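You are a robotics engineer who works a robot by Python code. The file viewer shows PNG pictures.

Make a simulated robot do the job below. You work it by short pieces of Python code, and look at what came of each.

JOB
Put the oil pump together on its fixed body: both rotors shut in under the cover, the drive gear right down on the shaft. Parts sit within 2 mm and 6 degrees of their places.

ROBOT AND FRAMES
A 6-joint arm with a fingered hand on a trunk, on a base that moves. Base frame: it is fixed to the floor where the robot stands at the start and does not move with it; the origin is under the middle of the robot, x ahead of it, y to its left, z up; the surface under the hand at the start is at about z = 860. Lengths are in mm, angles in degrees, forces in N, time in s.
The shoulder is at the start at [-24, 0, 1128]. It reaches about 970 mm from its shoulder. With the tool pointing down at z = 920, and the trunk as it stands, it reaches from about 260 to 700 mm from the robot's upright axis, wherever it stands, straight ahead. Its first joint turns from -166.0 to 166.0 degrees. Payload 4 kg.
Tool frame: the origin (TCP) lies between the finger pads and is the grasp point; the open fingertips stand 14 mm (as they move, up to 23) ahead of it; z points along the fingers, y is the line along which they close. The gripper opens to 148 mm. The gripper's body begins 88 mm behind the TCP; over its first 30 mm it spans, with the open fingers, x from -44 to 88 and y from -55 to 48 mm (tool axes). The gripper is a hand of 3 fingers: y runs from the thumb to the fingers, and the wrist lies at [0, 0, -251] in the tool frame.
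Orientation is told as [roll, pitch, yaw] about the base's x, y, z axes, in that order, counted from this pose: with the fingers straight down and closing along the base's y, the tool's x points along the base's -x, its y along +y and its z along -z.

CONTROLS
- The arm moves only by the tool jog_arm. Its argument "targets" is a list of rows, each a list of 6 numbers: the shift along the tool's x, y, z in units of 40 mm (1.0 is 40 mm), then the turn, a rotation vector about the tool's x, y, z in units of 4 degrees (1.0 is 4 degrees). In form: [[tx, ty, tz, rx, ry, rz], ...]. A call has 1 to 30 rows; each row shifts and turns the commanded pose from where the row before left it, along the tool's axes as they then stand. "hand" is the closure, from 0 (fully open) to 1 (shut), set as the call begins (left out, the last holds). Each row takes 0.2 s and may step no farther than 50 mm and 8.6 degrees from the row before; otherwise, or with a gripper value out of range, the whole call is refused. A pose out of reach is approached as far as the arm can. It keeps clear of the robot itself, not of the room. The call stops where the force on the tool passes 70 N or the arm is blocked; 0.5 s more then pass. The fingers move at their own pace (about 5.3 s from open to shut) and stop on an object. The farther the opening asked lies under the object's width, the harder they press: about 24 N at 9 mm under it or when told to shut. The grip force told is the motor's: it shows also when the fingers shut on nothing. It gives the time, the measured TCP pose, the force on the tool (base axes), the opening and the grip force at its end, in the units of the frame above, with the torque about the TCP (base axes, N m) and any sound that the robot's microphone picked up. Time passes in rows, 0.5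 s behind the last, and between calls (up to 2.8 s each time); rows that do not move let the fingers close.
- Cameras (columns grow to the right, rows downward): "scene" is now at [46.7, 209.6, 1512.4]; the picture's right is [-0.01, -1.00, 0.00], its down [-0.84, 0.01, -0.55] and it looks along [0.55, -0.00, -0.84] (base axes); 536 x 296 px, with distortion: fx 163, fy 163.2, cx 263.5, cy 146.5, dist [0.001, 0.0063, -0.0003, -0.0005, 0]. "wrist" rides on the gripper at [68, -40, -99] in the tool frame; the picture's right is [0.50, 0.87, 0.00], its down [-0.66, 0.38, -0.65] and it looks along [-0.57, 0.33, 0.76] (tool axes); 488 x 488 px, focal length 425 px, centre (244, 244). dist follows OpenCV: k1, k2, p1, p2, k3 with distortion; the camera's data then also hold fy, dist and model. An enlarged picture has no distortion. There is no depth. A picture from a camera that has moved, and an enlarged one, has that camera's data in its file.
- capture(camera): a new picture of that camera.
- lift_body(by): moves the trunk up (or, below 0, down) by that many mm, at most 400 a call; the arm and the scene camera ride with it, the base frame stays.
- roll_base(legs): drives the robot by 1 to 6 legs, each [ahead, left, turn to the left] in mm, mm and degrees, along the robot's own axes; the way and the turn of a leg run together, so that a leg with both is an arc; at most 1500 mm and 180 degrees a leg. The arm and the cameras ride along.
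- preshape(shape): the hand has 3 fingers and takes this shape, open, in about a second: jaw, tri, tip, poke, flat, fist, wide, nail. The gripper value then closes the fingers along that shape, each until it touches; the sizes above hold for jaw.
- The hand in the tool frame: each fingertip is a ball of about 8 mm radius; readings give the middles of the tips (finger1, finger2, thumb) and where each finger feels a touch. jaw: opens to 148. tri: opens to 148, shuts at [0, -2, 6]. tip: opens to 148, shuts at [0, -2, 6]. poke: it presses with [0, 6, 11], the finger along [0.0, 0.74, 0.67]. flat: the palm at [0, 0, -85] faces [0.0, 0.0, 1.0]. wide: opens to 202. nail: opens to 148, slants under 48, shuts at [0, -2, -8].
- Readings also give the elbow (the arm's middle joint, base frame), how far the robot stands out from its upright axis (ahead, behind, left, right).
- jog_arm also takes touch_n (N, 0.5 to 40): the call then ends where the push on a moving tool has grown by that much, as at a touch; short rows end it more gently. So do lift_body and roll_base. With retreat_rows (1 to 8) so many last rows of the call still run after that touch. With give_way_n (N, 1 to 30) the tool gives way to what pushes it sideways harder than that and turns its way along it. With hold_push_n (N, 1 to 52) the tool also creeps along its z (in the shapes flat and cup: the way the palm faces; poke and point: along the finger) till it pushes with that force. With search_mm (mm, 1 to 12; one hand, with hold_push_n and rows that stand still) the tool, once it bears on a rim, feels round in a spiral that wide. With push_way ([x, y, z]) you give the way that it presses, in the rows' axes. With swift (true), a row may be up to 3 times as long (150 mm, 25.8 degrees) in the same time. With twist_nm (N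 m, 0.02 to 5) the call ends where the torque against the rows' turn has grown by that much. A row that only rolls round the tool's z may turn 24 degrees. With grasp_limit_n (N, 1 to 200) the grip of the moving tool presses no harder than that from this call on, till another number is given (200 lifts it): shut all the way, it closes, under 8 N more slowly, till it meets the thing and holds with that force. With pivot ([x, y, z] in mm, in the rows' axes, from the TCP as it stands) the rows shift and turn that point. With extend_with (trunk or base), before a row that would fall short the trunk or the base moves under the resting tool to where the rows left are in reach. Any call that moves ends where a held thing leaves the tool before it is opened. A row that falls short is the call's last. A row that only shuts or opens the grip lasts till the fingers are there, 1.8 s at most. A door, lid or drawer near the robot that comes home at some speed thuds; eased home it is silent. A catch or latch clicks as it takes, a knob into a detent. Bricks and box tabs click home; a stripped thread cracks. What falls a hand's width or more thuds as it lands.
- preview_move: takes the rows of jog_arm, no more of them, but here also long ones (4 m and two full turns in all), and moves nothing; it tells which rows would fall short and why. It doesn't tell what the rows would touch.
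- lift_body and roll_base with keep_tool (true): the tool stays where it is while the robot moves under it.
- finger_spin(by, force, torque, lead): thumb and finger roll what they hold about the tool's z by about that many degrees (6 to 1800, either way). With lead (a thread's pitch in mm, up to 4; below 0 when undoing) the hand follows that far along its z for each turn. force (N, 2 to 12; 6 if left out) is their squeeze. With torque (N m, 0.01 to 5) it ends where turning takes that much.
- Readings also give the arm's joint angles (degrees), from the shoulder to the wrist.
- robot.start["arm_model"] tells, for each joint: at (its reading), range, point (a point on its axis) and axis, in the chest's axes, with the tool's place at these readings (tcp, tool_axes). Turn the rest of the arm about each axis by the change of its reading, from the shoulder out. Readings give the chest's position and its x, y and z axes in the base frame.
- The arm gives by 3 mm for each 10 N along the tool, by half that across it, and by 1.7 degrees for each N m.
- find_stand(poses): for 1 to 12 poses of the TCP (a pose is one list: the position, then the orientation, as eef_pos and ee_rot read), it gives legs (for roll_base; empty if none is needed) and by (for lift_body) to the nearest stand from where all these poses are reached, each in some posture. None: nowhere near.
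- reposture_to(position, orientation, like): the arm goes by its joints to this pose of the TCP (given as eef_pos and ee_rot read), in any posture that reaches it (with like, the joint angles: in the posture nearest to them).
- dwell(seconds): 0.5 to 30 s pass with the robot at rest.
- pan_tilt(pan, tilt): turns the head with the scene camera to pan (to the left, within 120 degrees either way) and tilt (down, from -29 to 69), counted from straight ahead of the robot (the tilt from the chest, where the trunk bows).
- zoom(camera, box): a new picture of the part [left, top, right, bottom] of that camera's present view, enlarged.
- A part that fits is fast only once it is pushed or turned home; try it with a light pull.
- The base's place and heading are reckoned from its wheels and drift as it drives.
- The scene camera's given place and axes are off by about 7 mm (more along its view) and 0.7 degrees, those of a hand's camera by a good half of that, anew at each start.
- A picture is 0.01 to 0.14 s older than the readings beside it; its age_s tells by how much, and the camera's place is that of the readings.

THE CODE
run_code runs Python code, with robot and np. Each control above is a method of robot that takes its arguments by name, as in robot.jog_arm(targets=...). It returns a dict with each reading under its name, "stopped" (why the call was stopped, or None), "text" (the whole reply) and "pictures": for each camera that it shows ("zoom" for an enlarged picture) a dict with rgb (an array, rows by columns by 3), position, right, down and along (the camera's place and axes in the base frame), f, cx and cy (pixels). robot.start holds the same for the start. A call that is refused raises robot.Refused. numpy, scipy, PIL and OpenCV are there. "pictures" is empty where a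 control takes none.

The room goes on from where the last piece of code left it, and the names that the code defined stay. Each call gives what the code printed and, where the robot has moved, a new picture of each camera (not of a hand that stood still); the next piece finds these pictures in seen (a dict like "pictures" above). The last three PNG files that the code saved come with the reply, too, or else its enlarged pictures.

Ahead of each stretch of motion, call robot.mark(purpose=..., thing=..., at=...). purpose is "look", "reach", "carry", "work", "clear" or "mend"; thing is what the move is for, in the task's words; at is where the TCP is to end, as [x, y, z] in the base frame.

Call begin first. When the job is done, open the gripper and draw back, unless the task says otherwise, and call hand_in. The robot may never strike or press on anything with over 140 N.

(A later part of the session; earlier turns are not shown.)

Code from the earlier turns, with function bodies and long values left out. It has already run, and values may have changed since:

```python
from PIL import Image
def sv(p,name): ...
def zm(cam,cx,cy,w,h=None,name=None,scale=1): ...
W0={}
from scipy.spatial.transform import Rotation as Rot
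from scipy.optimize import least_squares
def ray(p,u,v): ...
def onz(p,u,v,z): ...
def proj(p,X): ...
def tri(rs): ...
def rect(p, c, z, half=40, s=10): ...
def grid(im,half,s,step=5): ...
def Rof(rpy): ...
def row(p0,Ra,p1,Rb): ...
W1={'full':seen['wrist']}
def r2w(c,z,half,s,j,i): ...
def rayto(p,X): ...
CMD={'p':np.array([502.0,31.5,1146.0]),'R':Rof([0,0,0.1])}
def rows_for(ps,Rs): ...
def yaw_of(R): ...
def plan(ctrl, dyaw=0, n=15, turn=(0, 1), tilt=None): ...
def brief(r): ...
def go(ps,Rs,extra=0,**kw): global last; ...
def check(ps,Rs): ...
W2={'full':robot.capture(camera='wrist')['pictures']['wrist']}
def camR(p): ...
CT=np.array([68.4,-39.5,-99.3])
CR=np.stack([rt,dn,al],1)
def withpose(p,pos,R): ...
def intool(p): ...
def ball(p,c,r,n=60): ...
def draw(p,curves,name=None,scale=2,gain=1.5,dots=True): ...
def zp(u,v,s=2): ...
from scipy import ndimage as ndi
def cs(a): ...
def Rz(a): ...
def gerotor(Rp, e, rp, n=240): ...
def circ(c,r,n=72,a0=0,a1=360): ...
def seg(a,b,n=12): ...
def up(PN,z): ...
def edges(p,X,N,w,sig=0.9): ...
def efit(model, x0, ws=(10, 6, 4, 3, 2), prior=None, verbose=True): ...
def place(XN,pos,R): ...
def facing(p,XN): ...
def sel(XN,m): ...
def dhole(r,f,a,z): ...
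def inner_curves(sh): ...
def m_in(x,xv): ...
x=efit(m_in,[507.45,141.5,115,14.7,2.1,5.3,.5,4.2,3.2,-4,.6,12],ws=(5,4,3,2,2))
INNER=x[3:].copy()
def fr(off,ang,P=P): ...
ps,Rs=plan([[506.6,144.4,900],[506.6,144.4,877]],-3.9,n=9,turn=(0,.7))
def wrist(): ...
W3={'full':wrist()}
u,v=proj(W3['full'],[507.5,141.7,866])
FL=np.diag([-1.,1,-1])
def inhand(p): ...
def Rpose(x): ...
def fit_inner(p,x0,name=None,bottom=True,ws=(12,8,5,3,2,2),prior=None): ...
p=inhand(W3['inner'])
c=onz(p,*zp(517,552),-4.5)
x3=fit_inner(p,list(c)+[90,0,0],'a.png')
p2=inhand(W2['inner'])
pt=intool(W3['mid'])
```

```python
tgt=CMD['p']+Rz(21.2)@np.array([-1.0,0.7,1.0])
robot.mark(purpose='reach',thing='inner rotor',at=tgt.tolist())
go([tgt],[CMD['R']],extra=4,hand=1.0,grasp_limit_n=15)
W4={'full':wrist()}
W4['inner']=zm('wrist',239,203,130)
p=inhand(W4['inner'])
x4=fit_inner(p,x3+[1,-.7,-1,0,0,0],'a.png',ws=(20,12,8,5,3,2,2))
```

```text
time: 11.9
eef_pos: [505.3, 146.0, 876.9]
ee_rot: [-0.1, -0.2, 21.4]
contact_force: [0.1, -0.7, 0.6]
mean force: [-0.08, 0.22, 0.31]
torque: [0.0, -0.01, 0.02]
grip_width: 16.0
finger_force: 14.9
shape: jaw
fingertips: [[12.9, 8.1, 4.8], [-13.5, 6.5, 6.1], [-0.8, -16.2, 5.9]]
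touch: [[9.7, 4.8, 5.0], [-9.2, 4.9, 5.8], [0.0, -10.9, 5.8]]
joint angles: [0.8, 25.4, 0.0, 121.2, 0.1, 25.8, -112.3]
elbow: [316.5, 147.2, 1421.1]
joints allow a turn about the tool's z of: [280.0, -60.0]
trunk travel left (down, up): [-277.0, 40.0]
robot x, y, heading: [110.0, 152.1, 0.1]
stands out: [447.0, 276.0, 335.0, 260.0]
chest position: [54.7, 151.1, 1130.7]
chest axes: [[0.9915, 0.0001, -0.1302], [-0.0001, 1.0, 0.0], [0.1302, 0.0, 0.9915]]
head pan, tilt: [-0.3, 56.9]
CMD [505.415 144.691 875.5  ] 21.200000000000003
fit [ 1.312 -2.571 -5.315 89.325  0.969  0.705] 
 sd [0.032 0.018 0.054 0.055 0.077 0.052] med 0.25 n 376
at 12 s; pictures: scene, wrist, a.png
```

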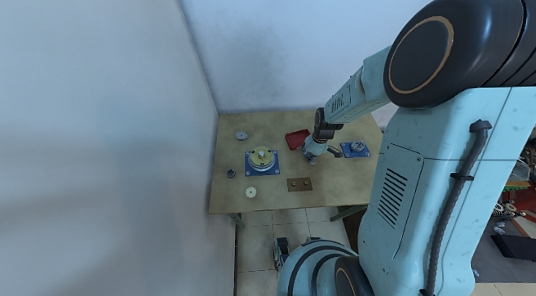

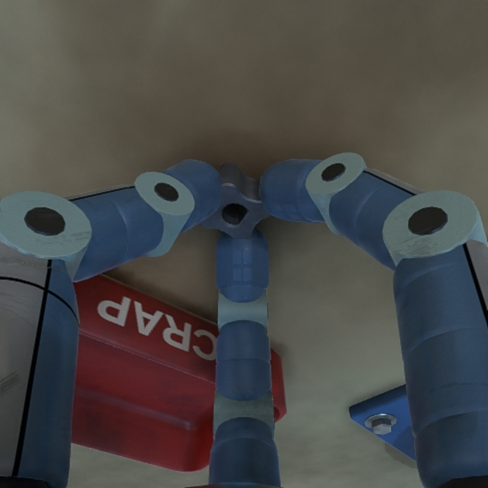

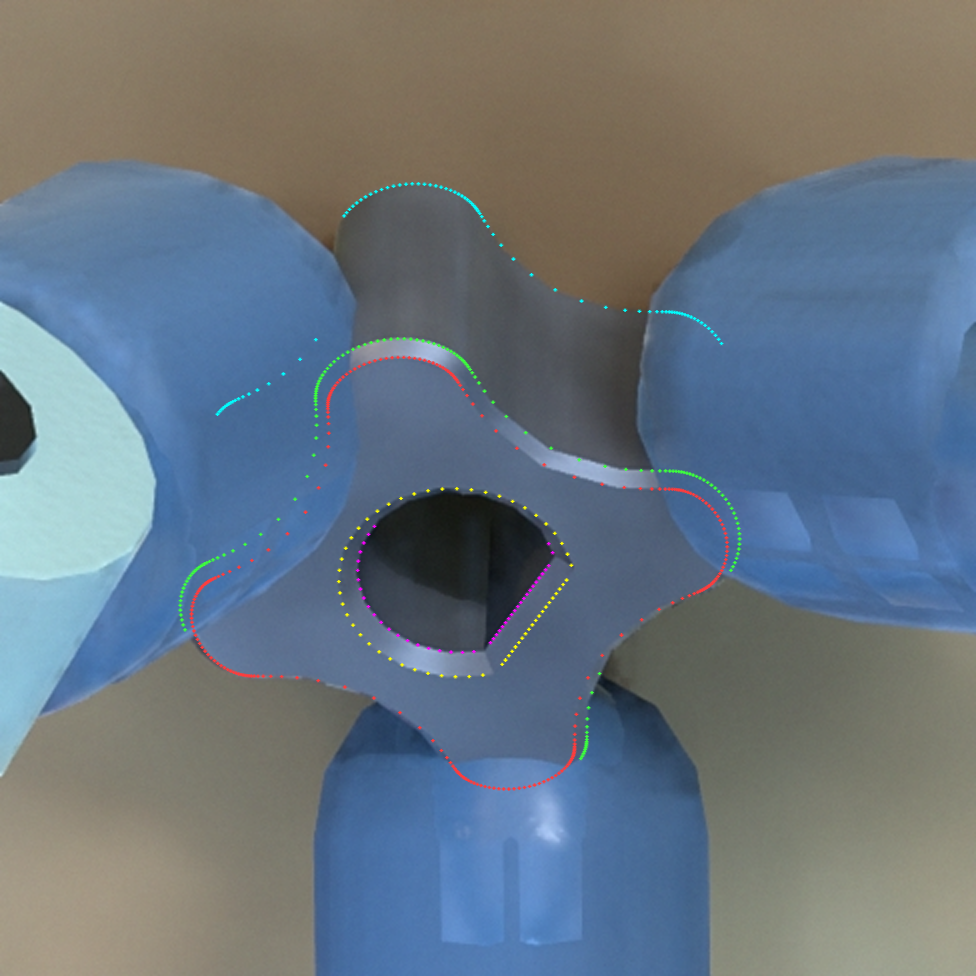

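```python
def trap(u,a=.15):
    u=float(np.clip(u,0,1));v=1/(1-a)
    return v*u*u/(2*a) if u<a else (1-v*(1-u)**2/(2*a) if u>1-a else v*(u-a/2))
def plan(ctrl,dyaw=0,n=15,turn=(0,1),tilt=None):
    P=[CMD['p']]+[np.array(c,float) for c in ctrl]
    def bez(t):
        Q=P
        while len(Q)>1: Q=[a*(1-t)+b*t for a,b in zip(Q[:-1],Q[1:])]
        return Q[0]
    ps=[];Rs=[]
    for k in range(1,n+1):
        t=k/n; e=0.35*t+0.65*(3*t*t-2*t**3); g=trap((t-turn[0])/(turn[1]-turn[0]))
        Rt=np.eye(3) if tilt is None else Rot.from_rotvec(np.array(tilt)*g,degrees=True).as_matrix()
        ps.append(bez(e));Rs.append(Rt@Rz(dyaw*g)@CMD['R'])
    return ps,Rs
ps,Rs=plan([[505,145,1000],[554,-77.5,1020],[554,-77.5,972]],-197,n=30,turn=(.04,1))
check(ps,Rs)
robot.mark(purpose='carry',thing='inner rotor',at=[554,-77.5,917])
go(ps,Rs)
W5={'full':wrist()};print(W5['full']['position'])
W5['inner']=zm('wrist',239,203,130)
x5=fit_inner(inhand(W5['inner']),x4,'a.png',ws=(12,8,5,3,2,2))
u,v=proj(W5['full'],[552.5,-73,908])
W5['body']=zm('wrist',u,v,200,name='b.png',scale=2)
```

```text
max step 15.644458945230094 8.047385620915067
every row is in reach
fingertips at the last pose, as now bent (base frame): [[567.0, -84.0, 968.0], [540.0, -85.0, 966.0], [552.0, -61.0, 966.0]]
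time: 18.2
eef_pos: [553.5, -76.3, 972.2]
ee_rot: [0.1, -0.2, -175.9]
contact_force: [0.4, 0.5, 0.0]
torque: [0.0, -0.01, 0.0]
grip_width: 16.6
finger_force: 14.7
shape: jaw
fingertips: [[13.0, 6.6, 4.7], [-13.1, 6.7, 5.3], [-0.8, -16.2, 5.9]]
touch: [[8.1, 5.0, 5.9], [-9.5, 4.7, 5.8], [-0.8, -11.2, 4.7]]
joint angles: [26.6, 26.4, 0.0, 97.8, 4.2, 49.3, 56.8]
elbow: [303.3, 57.7, 1423.1]
joints allow a turn about the tool's z of: [110.0, -230.0]
trunk travel left (down, up): [-277.0, 40.0]
robot x, y, heading: [110.0, 152.1, 0.1]
stands out: [538.0, 276.0, 335.0, 283.0]
chest position: [54.7, 151.1, 1130.7]
chest axes: [[0.9915, 0.0001, -0.1302], [-0.0001, 1.0, 0.0], [0.1302, 0.0, 0.9915]]
head pan, tilt: [-0.3, 56.9]
CMD [554.  -77.5 972. ] -175.8
[ 620.   -32.6 1071.3]
fit [ 1.145 -2.725 -5.1   89.544  1.209 -0.07 ] 
 sd [0.039 0.023 0.067 0.049 0.089 0.055] med 0.25 n 393
at 18 s; pictures: scene, wrist, a.png, b.png
```

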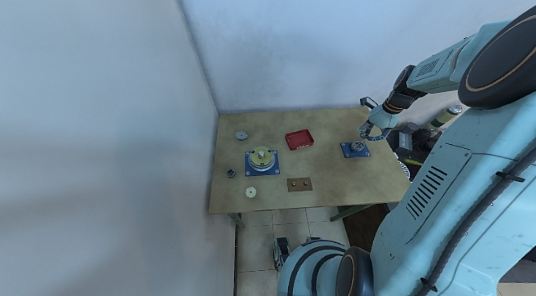

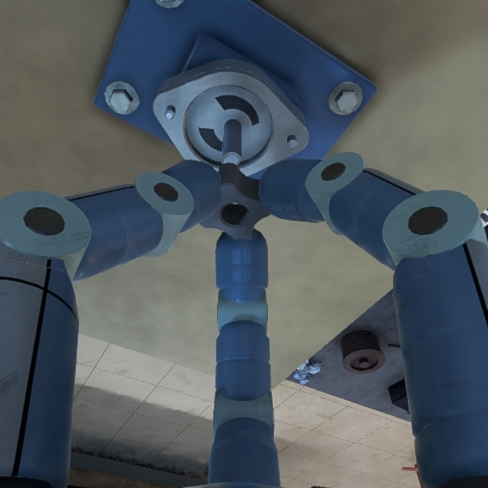

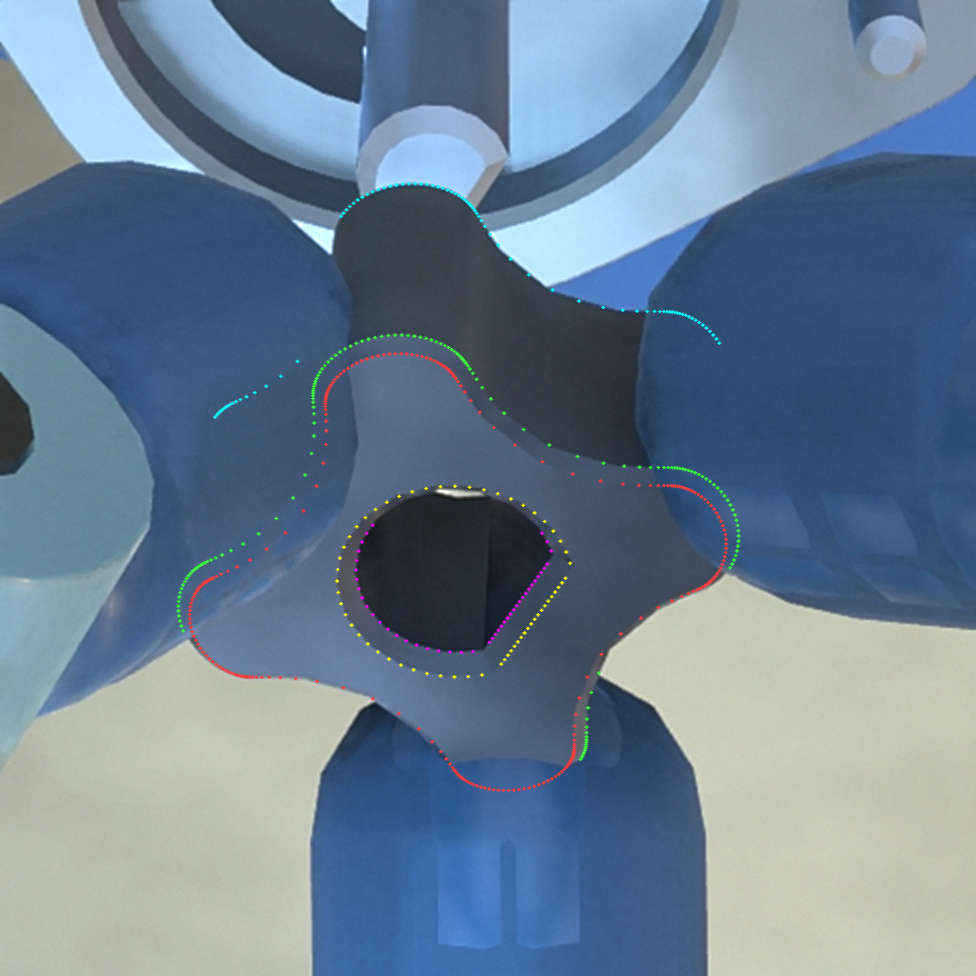

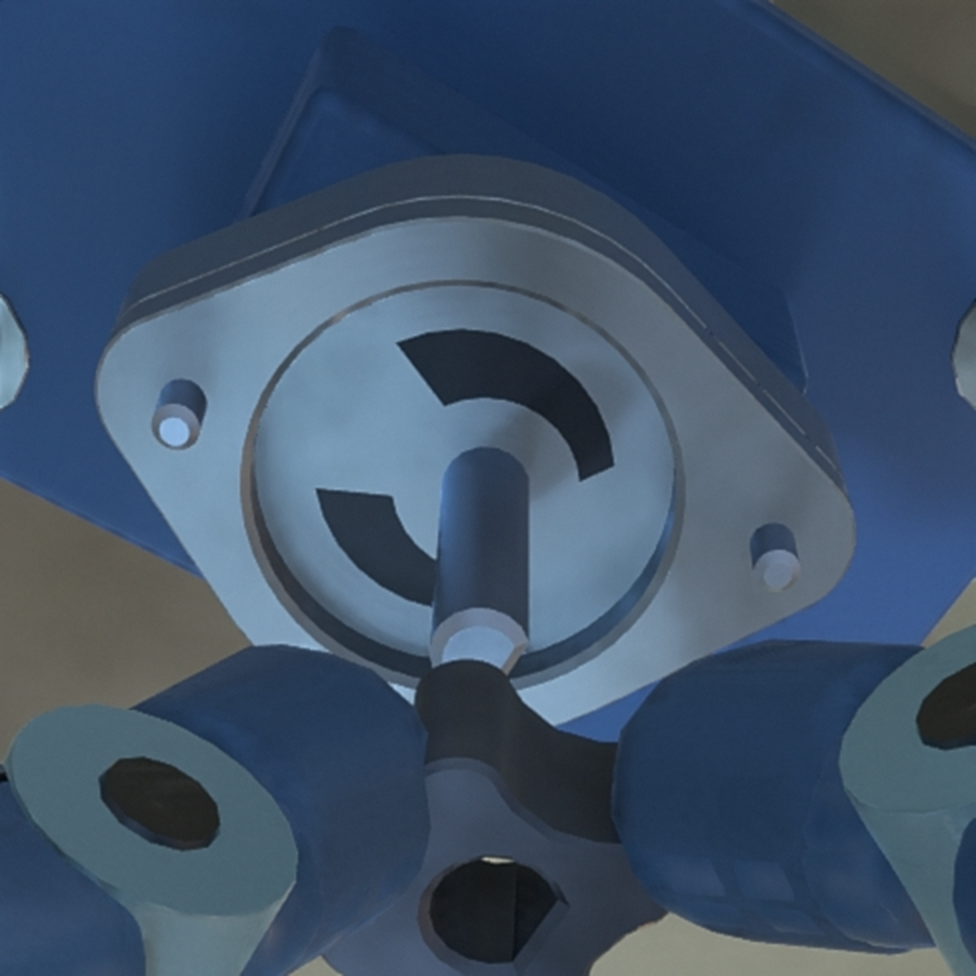

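```python
W5['body2']=zm('wrist',231,122,160)
W5['plate']=zm('wrist',236,145,290,name='c.png',scale=2)
W5['shaft']=zm('wrist',231,130,85)
pts={'dR':[(W0['body'],163,566),(W1['body'],106,61),(W5['body'],778,573)],
'dL':[(W0['body'],821,662),(W1['body'],818,202),(W5['body'],174,431)],
'p1':[(W0['body'],611,627),(W1['body'],638,226),(W5['body'],396,343)],
'p2':[(W0['body'],555,574),(W1['body'],568,151),(W5['body'],443,406)],
'p3':[(W0['body'],687,487),(W1['body'],686,29),(W5['body'],316,489)],
'p4':[(W0['body'],601,485),(W1['body'],597,26),(W5['body'],392,495)],
'p5':[(W0['body'],361,529),(W5['body'],614,465)],
'p6':[(W0['body'],396,511),(W5['body'],581,482)],
'sh':[(W0['body'],471,721),(W1['body'],375,139),(W5['body'],479,661)]}
T={}
for n,l in pts.items():
    T[n],e=tri([ray(p,*zp(u,v)) for p,u,v in l]);print(n,T[n],np.array(e))
print(onz(W0['body'],*zp(433,384),T['p1'][2]),onz(W0['body'],*zp(440,420),T['p1'][2]))
Image.fromarray(grid(rect(W5['body2'],(553,-73),T['p1'][2]+5,40,12),40,12,5)).save('a.png')
Image.fromarray(grid(rect(W5['body2'],(553,-73),T['p1'][2],20,24),20,24,2)).save('b.png')
```

```text
dR [562.371 -97.328 912.255] [1.111 0.872 1.208]
dL [544.972 -48.59  912.485] [0.939 0.96  0.669]
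p1 [557.258 -61.516 901.938] [1.043 0.993 0.831]
p2 [554.823 -67.794 901.877] [1.061 0.948 0.906]
p3 [542.116 -62.54  901.757] [0.997 0.936 0.789]
p4 [545.359 -68.469 901.678] [1.055 0.913 0.89 ]
p5 [558.123 -83.384 901.389] [0.961 0.961]
p6 [555.183 -81.801 901.414] [0.853 0.853]
sh [550.526 -74.872 931.277] [0.974 0.834 0.794]
[542.919 -85.363 901.938] [545.675 -83.413 901.938]
at 18 s; pictures: c.png, a.png, b.png
```

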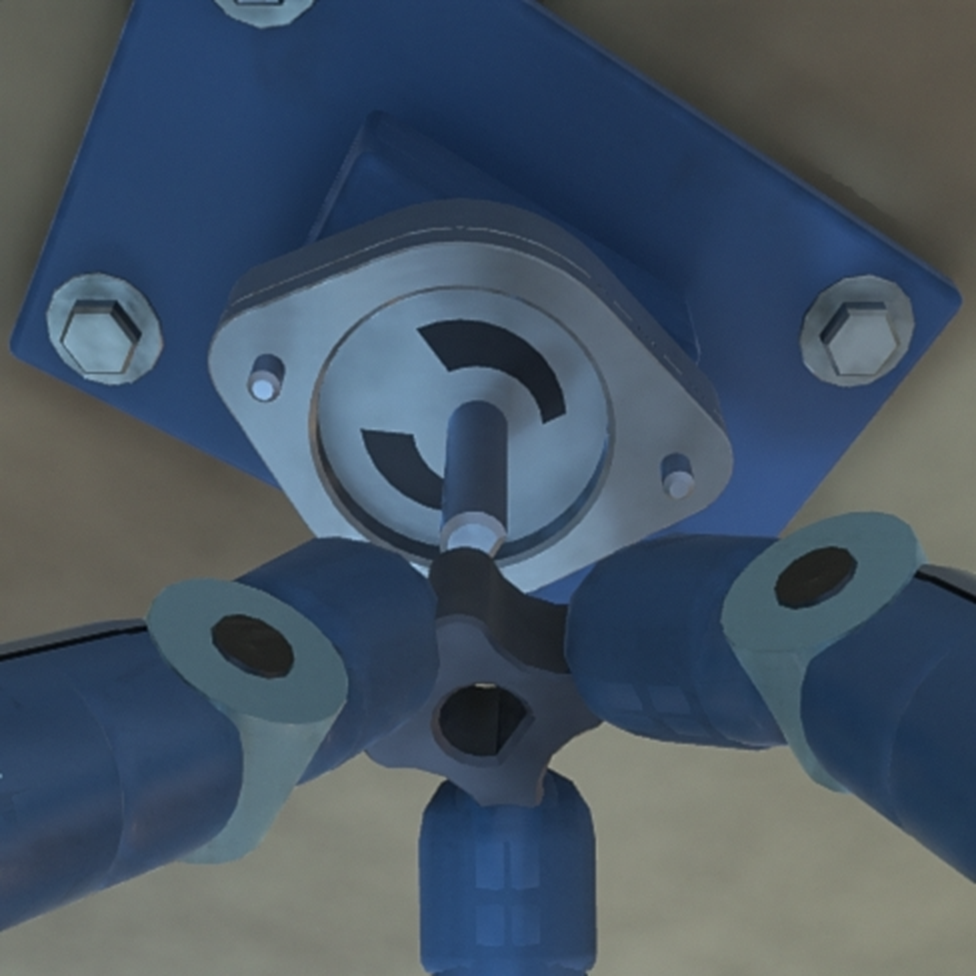

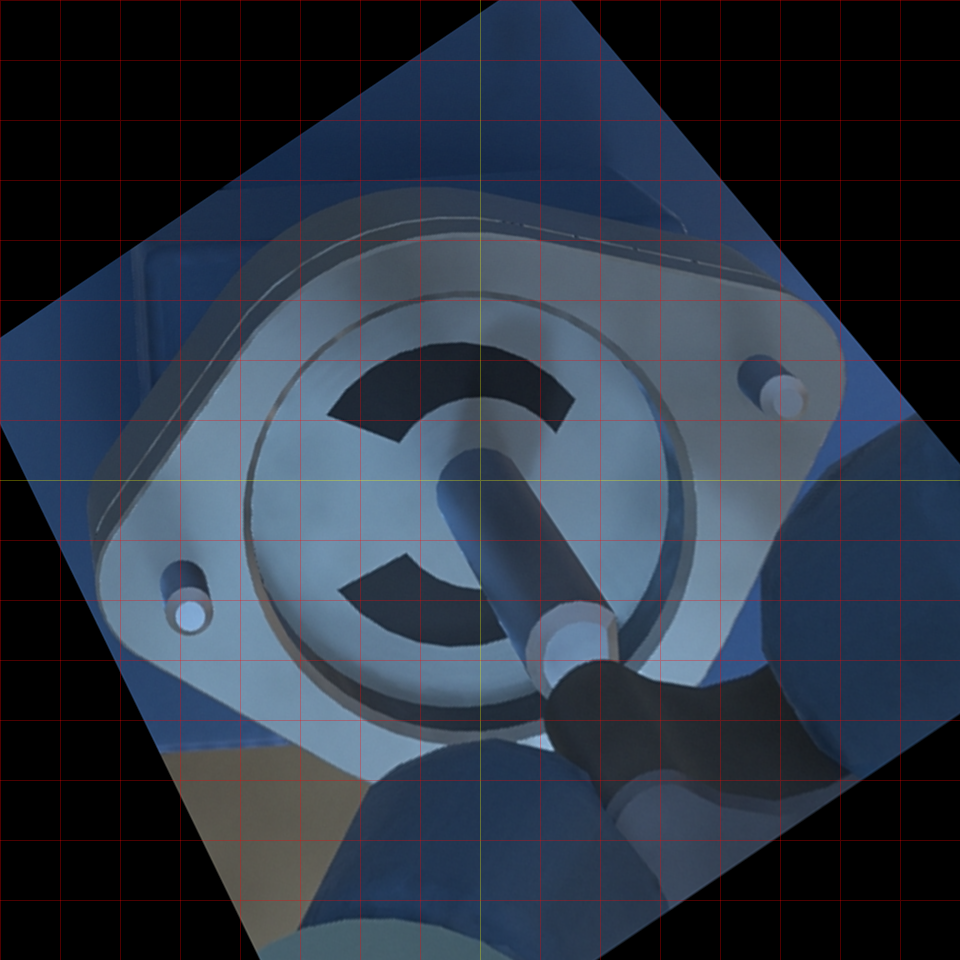

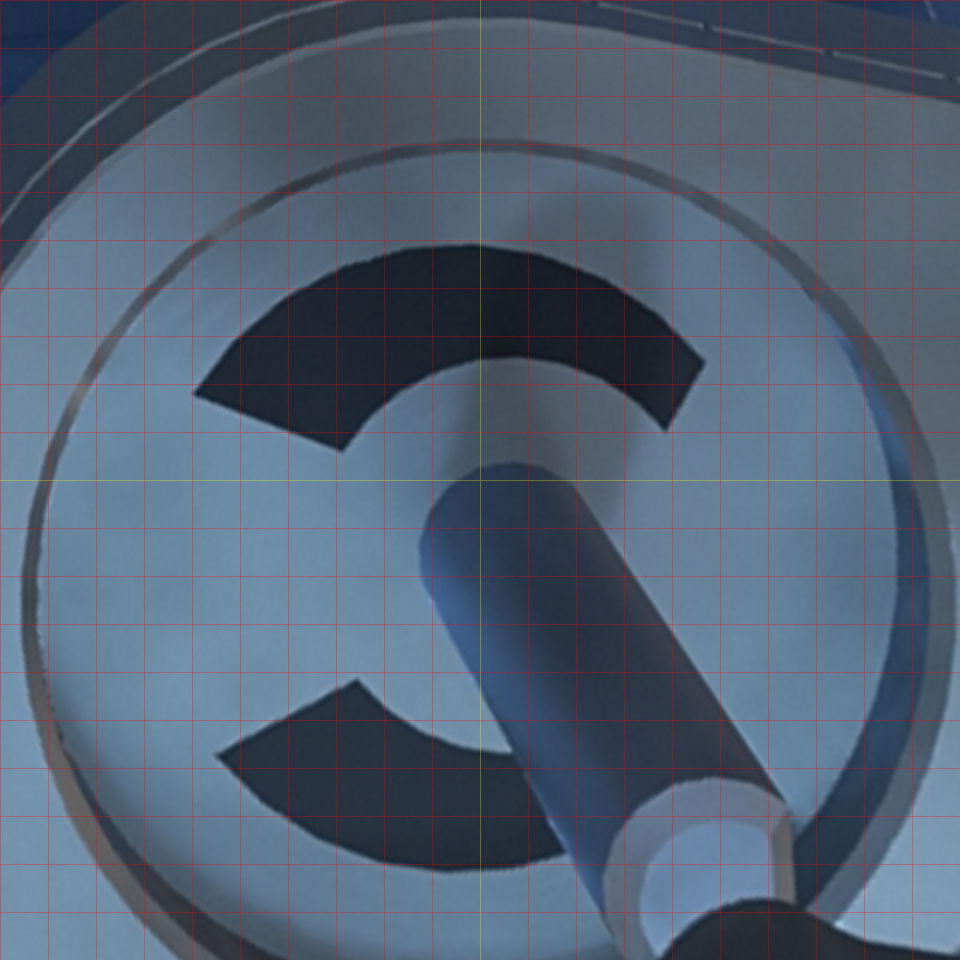

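```python
def cat(*L): return np.vstack([l[0] for l in L]),np.vstack([l[1] for l in L])
def hull(circles,n=200):
    t=np.radians(np.arange(0,360,.25));D=np.c_[np.cos(t),np.sin(t)]
    # outline of a big circle at the origin with two ears
    (c0,r0)=circles[0];out=[];ang=[]
    for c,r in circles[1:]:
        d=np.array(c)-c0;a=np.degrees(np.arctan2(d[1],d[0]));h=np.degrees(np.arccos((r0-r)/np.linalg.norm(d)))
        a=(a+90)%360-90
        out+=[seg(c0+r0*cs(a-h),c+r*cs(a-h),20),circ(c,r,18,a-h,a+h),seg(c+r*cs(a+h),c0+r0*cs(a+h),20)];ang.append((a-h,a+h))
    out+=[circ(c0,r0,30,ang[0][1],ang[1][0]),circ(c0,r0,34,ang[1][1],ang[0][0]+360)]
    return cat(*out)
def occ_cyl(cam,X,c,r,z0,z1):
    # is the sight line from X to the camera blocked by an upright cylinder
    d=cam-X;t0=np.clip((np.maximum(z0,X[:,2]+.3)-X[:,2])/d[:,2],0,1);t1=np.clip((z1-X[:,2])/d[:,2],0,1)
    t=np.clip(((np.array(c)-X[:,:2])*d[:,:2]).sum(1)/(d[:,:2]**2).sum(1),t0,np.maximum(t0,t1))
    return (np.linalg.norm(X[:,:2]+t[:,None]*d[:,:2]-c,axis=1)<r)&(t1>t0)
def occ_fingers(p,X,rf=None):
    rf=p.get('rf') if rf is None else rf
    if rf is None: return np.zeros(len(X),bool)
    Xt=(X-p['position'])@camR(p)@CR.T+CT;m=np.zeros(len(X),bool);d=CT-Xt
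    for a in (30,150,270):
        for s in np.arange(0,60,3):
            c=np.array([*((rf+s*.55)*cs(a)),6-s*.83]);t=np.clip(((c-Xt)*d).sum(1)/(d*d).sum(1),0,1)
            m|=np.linalg.norm(Xt+t[:,None]*d-c,axis=1)<(10.3 if s<3 else 11.5)
    return m
BK=dict(rp=18.1,cp=.8,dp=5.,e=2.1,rs=3.9,fs=2.8,af=0.,hs=24.4,cs=1.1,csz=1.1,d1x=24.8,d1y=10.,d2x=-24.2,d2y=-4.1,hd=5.5,rd=2.,cd=.8,cdz=.8,ro=23.5,re=7.,po=13.1,pi=8.2,a1=48.,a2=145.,a3=36.,a4=146.,zp=5.)
def body_curves(b):
    S_=(b['e'],0);D1=np.array([b['d1x'],b['d1y']]);D2=np.array([b['d2x'],b['d2y']]);C={}
    C['rim']=(up(circ((0,0),b['rp']+b['cp'],120),0),None)
    C['rim2']=(up(circ((0,0),b['rp'],120),-b['cp']),lambda f:f<.25)
    C['floor']=(up(circ((0,0),b['rp'],120),-b['dp']),lambda f:f<-.12)
    C['out']=(up(hull([(np.zeros(2),b['ro']),(D1,b['re']),(D2,b['re'])]),0),None)
    A=cat(circ((0,0),b['po'],30,b['a1']+2,b['a2']),circ(S_,b['pi'],22,b['a3']+3,b['a4']),seg(b['po']*cs(b['a1']),S_+b['pi']*cs(b['a3']),8),seg(b['po']*cs(b['a2']),S_+b['pi']*cs(b['a4']),14))
    C['ports']=(up(cat(A,(A[0]*[1,-1],A[1]*[1,-1])),-b['zp']),None)
    sh=lambda c:(c[0]+[b['e'],0,0],c[1])
    C['st']=(sh(dhole(b['rs']-b['cs'],b['fs']-b['cs'],b['af'],b['hs'])),None)
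    C['st2']=(sh(dhole(b['rs'],b['fs'],b['af'],b['hs']-b['csz'])),lambda f:f>-.3)
    C['sb']=(sh(dhole(b['rs'],b['fs'],b['af'],-b['dp'])),lambda f:f>.1)
    C['dt']=(up(cat(*[circ(D,b['rd']-b['cd'],20) for D in (D1,D2)]),b['hd']),None)
    C['dt2']=(up(cat(*[circ(D,b['rd'],24) for D in (D1,D2)]),b['hd']-b['cdz']),lambda f:f>-.3)
    C['db']=(up(cat(*[circ(D,b['rd'],24) for D in (D1,D2)]),0),lambda f:f>.1)
    return C
_vc={}
def body_vis(p,b,xv,skip=(),extra=None):
    key=(id(p),tuple(b.values()),tuple(xv),tuple(skip))
    if key in _vc: return _vc[key]
    R=Rpose(xv);cam=R.T@(p['position']-xv[:3]);M={}
    for k,(c,fn) in body_curves(b).items():
        m=np.ones(len(c[0]),bool)
        if fn: m&=fn(facing({'position':cam},c))
        if k not in('st','st2','sb'): m&=~occ_cyl(cam,c[0],(b['e'],0),4.5,-5,b['hs']+.3)
        if k not in('dt','dt2','db'):
            for D in ((b['d1x'],b['d1y']),(b['d2x'],b['d2y'])): m&=~occ_cyl(cam,c[0],D,2.4,0,6)
        if extra: m&=~extra(cam,c[0],k)
        m&=~occ_fingers(p,c[0]@R.T+xv[:3])
        if k in skip: m[:]=False
        M[k]=m
    _vc[key]=M;return M
def body_model(p,C,x,M): return (p,)+place(cat(*[sel(c,M[k]) for k,(c,fn) in C.items()]),x[:3],Rpose(x))
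for k in W5: W5[k]['rf']=15.5
keys=list(BK);views=[[W5['body2'],W5['shaft']],[W0['body']],[W1['body']]]
def m_b(x,xv):
    b=dict(zip(keys,x[18:]));bv=dict(zip(keys,xv[18:]));C=body_curves(b)
    return [body_model(p,C,x[6*i:6*i+6],body_vis(p,bv,xv[6*i:6*i+6])) for i,l in enumerate(views) for p in l]
x0=[]
for p,u,v in (pts['p3'][2],pts['p3'][0],pts['p3'][1]):
    d=onz(p,*zp(u,v),901.94)-onz(W5['body'],*zp(316,489),901.94);x0+=[550+d[0],-72.25+d[1],906.94,-86.5,0,0]
x=efit(m_b,x0+list(BK.values()),ws=(5,4,3,2,2),prior=lambda x:[(x[2]-906.94)*100]+[x[i]*3 for i in(4,5,10,11,16,17)])
xb=x;B=dict(zip(keys,x[18:]));print({k:round(float(v),2) for k,v in B.items()})
M=m_b(x,x)
draw(M[0][0],[M[0][1]],'a.png',gain=1.2);draw(M[1][0],[M[1][1]],'b.png',gain=1.2);draw(M[2][0],[M[2][1]],'c.png',gain=1.2);
```

```text
fit [549.87  -72.153 906.94  -86.455   0.122   0.237 545.453 -75.591 913.408 -86.494  -0.231  -0.223 549.397 -71.535 912.018 -86.483  -0.159  -0.259
  18.151   0.768   4.685   2.123   3.866   2.766  -0.047  24.571   1.      0.983  24.865  10.195 -24.191  -3.896   5.859   1.915   0.768   0.816
  23.656   7.114  13.024   8.182  42.592 145.045  44.843 145.029   4.726] 
 sd [0.006 0.005 0.005 0.04  0.031 0.042 0.079 0.03  0.117 0.058 0.033 0.057 0.05  0.024 0.128 0.048 0.03  0.043 0.005 0.006 0.019 0.009 0.007 0.01
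 0.295 0.041 0.007 0.021 0.016 0.022 0.013 0.02  0.029 0.009 0.012 0.041 0.017 0.016 0.006 0.007 0.376 0.058 0.585 0.096 0.017] med 0.23 n 2359
{'rp': 18.15, 'cp': 0.77, 'dp': 4.68, 'e': 2.12, 'rs': 3.87, 'fs': 2.77, 'af': -0.05, 'hs': 24.57, 'cs': 1.0, 'csz': 0.98, 'd1x': 24.86, 'd1y': 10.2, 'd2x': -24.19, 'd2y': -3.9, 'hd': 5.86, 'rd': 1.92, 'cd': 0.77, 'cdz': 0.82, 'ro': 23.66, 're': 7.11, 'po': 13.02, 'pi': 8.18, 'a1': 42.59, 'a2': 145.04, 'a3': 44.84, 'a4': 145.03, 'zp': 4.73}
at 18 s; pictures: a.png, b.png, c.png
```

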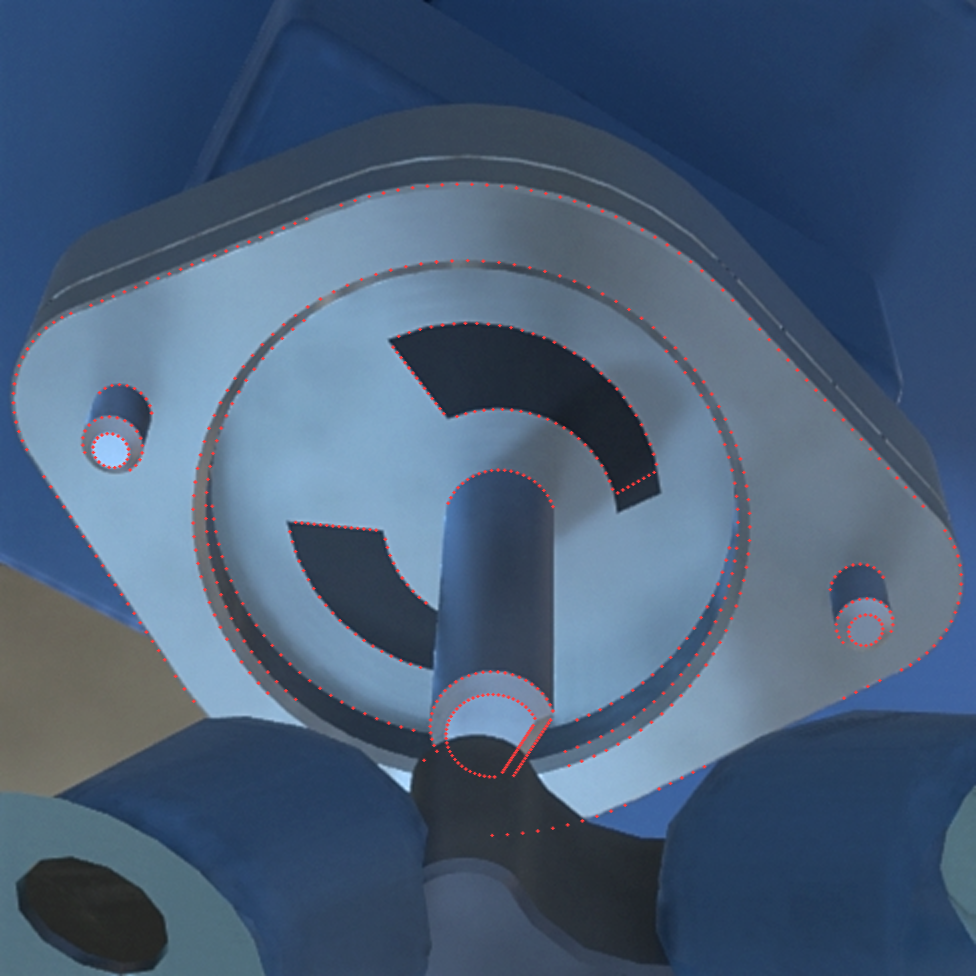

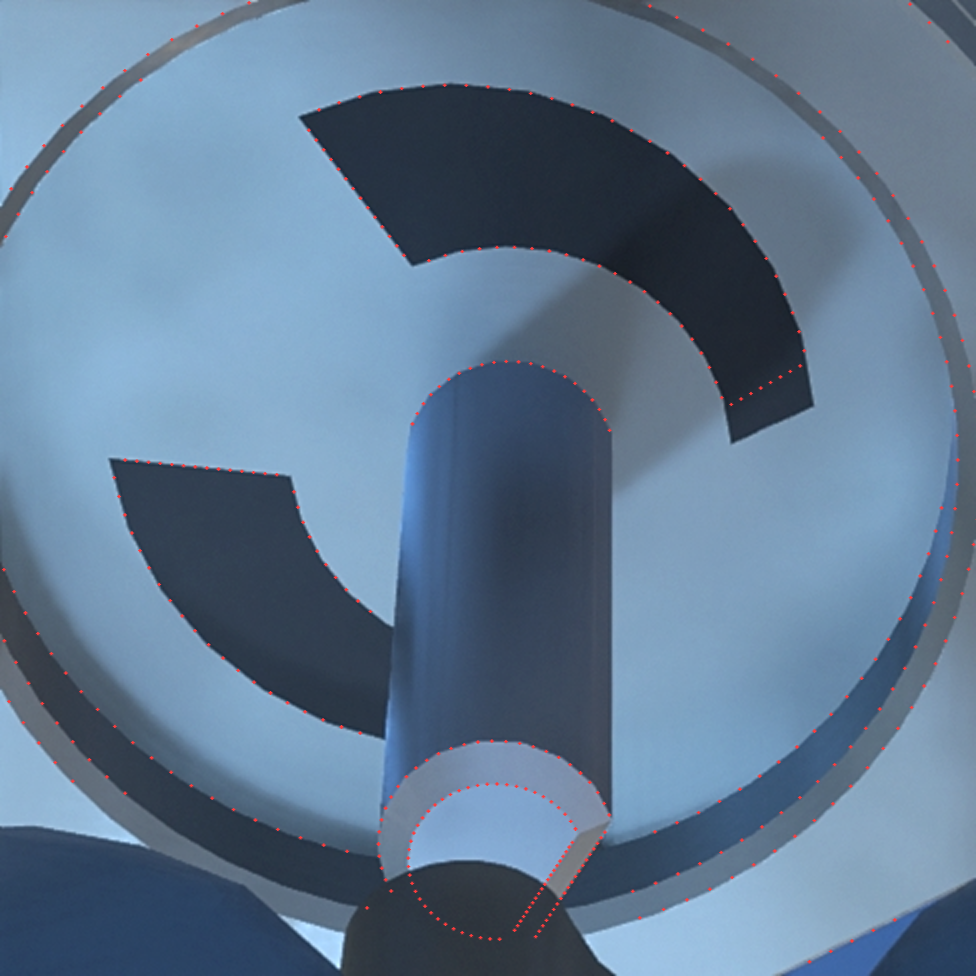

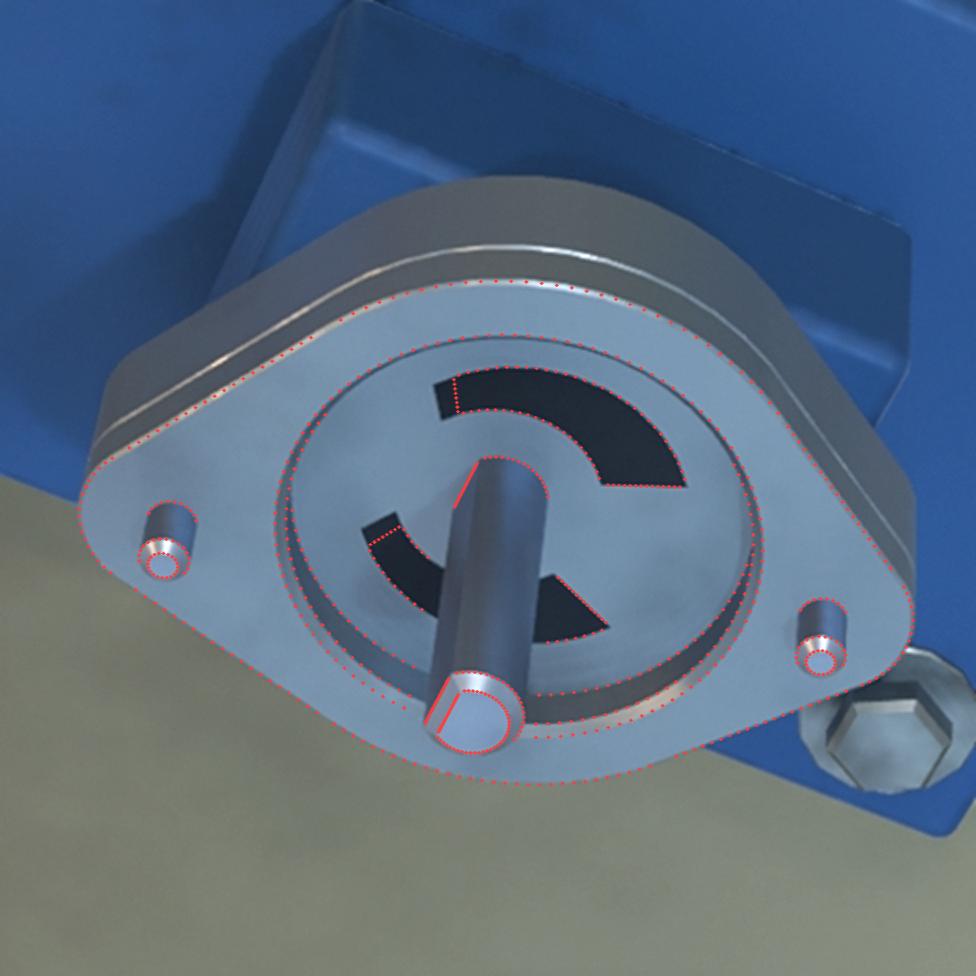

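```python
x=xb.copy();x[18+keys.index('a1')]=35;x[18+keys.index('a3')]=35
xb=efit(m_b,x,ws=(3,2,2),prior=lambda x:[(x[2]-906.94)*100]+[x[i]*3 for i in(4,5,10,11,16,17)],verbose=False)
print(xb[:18].reshape(3,6));B=dict(zip(keys,xb[18:]));print({k:round(float(v),2) for k,v in B.items()})
pr=lambda x:[(x[4]+.2)*30,(x[5]+.24)*30]
xi0=fit_inner(W0['inner'],list(onz(W0['inner'],*proj(W0['inner'],r2w((511,145),868,18,25,528,522)),872))+[111.2,0,0],'a.png',ws=(5,4,3,2,2),prior=pr)
xi1=fit_inner(W1['inner'],list(onz(W1['inner'],*proj(W1['inner'],r2w((508,142),868,18,25,486,440)),872))+[111.2,0,0],'b.png',ws=(5,4,3,2,2),prior=pr)
xi2=fit_inner(W2['inner'],[507.5,141.7,870,111.2,0,0],ws=(3,2,2))
xi3=fit_inner(W3['inner'],list(onz(W3['inner'],*zp(517,552),869.9))+[111.2,0,0],ws=(5,3,2,2))
for s in (1,1.01,1.02,1.035):
    print(s,[ (p['position']+(x[:3]-p['position'])*s).round(1).tolist() for p,x in ((W0['inner'],xi0),(W1['inner'],xi1),(W2['inner'],xi2),(W3['inner'],xi3))])
for s in (1.02,1.035):
    print(s,[ (p['position']+(x[:3]-p['position'])*s).round(1).tolist() for p,x in ((W0['body'],xb[6:]),(W1['body'],xb[12:]),(W5['body'],xb))])
def inbody(p,x):
    R=Rpose(x);return withpose(p,R.T@(p['position']-x[:3]),R.T@camR(p))
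Image.fromarray(np.hstack([grid(rect(inbody(W0['plate'],xb[6:12]),(0,0),-42,70,6),70,6,10),grid(rect(inbody(W5['plate'],xb[:6]),(0,0),-42,70,6),70,6,10)])).save('c.png')
```

```text
[[549.856 -72.161 906.94  -86.449   0.131   0.227]
 [545.514 -75.569 913.355 -86.443  -0.224  -0.216]
 [549.391 -71.525 912.07  -86.466  -0.135  -0.259]]
{'rp': 18.15, 'cp': 0.78, 'dp': 4.71, 'e': 2.12, 'rs': 3.87, 'fs': 2.77, 'af': -0.22, 'hs': 24.54, 'cs': 1.0, 'csz': 0.99, 'd1x': 24.87, 'd1y': 10.19, 'd2x': -24.2, 'd2y': -3.89, 'hd': 5.82, 'rd': 1.92, 'cd': 0.77, 'cdz': 0.81, 'ro': 23.58, 're': 7.1, 'po': 13.03, 'pi': 8.18, 'a1': 34.88, 'a2': 145.04, 'a3': 34.74, 'a4': 145.0, 'zp': 4.76}
fit [504.788 136.358 875.077 110.996  -0.591  -0.234] 
 sd [0.116 0.193 0.247 0.048 0.069 0.019] med 0.25 n 592
fit [507.556 139.07  871.984 111.097  -0.204  -0.238] 
 sd [0.032 0.063 0.163 0.035 0.017 0.017] med 0.01 n 602
fit [507.528 141.734 869.962 111.105  -0.142  -0.242] 
 sd [0.013 0.017 0.041 0.026 0.041 0.047] med 0.02 n 579
fit [506.932 142.686 869.997 111.018  -0.092  -0.188] 
 sd [0.017 0.02  0.038 0.031 0.044 0.044] med 0.25 n 556
1 [[504.8, 136.4, 875.1], [507.6, 139.1, 872.0], [507.5, 141.7, 870.0], [506.9, 142.7, 870.0]]
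1.01 [[506.6, 139.3, 871.4], [508.3, 140.6, 868.3], [508.0, 142.4, 868.5], [507.4, 143.3, 869.0]]
1.02 [[508.4, 142.2, 867.7], [509.0, 142.0, 864.5], [508.4, 143.0, 867.1], [507.9, 143.9, 867.9]]
1.035 [[511.1, 146.7, 862.1], [510.2, 144.3, 858.9], [509.1, 144.0, 865.0], [508.7, 144.8, 866.3]]
1.02 [[549.9, -73.9, 906.7], [551.7, -72.8, 905.4], [548.5, -73.0, 903.7]]
1.035 [[553.2, -72.7, 901.7], [553.5, -73.7, 900.4], [547.4, -73.5, 901.2]]
at 18 s; pictures: a.png, b.png, c.png
```

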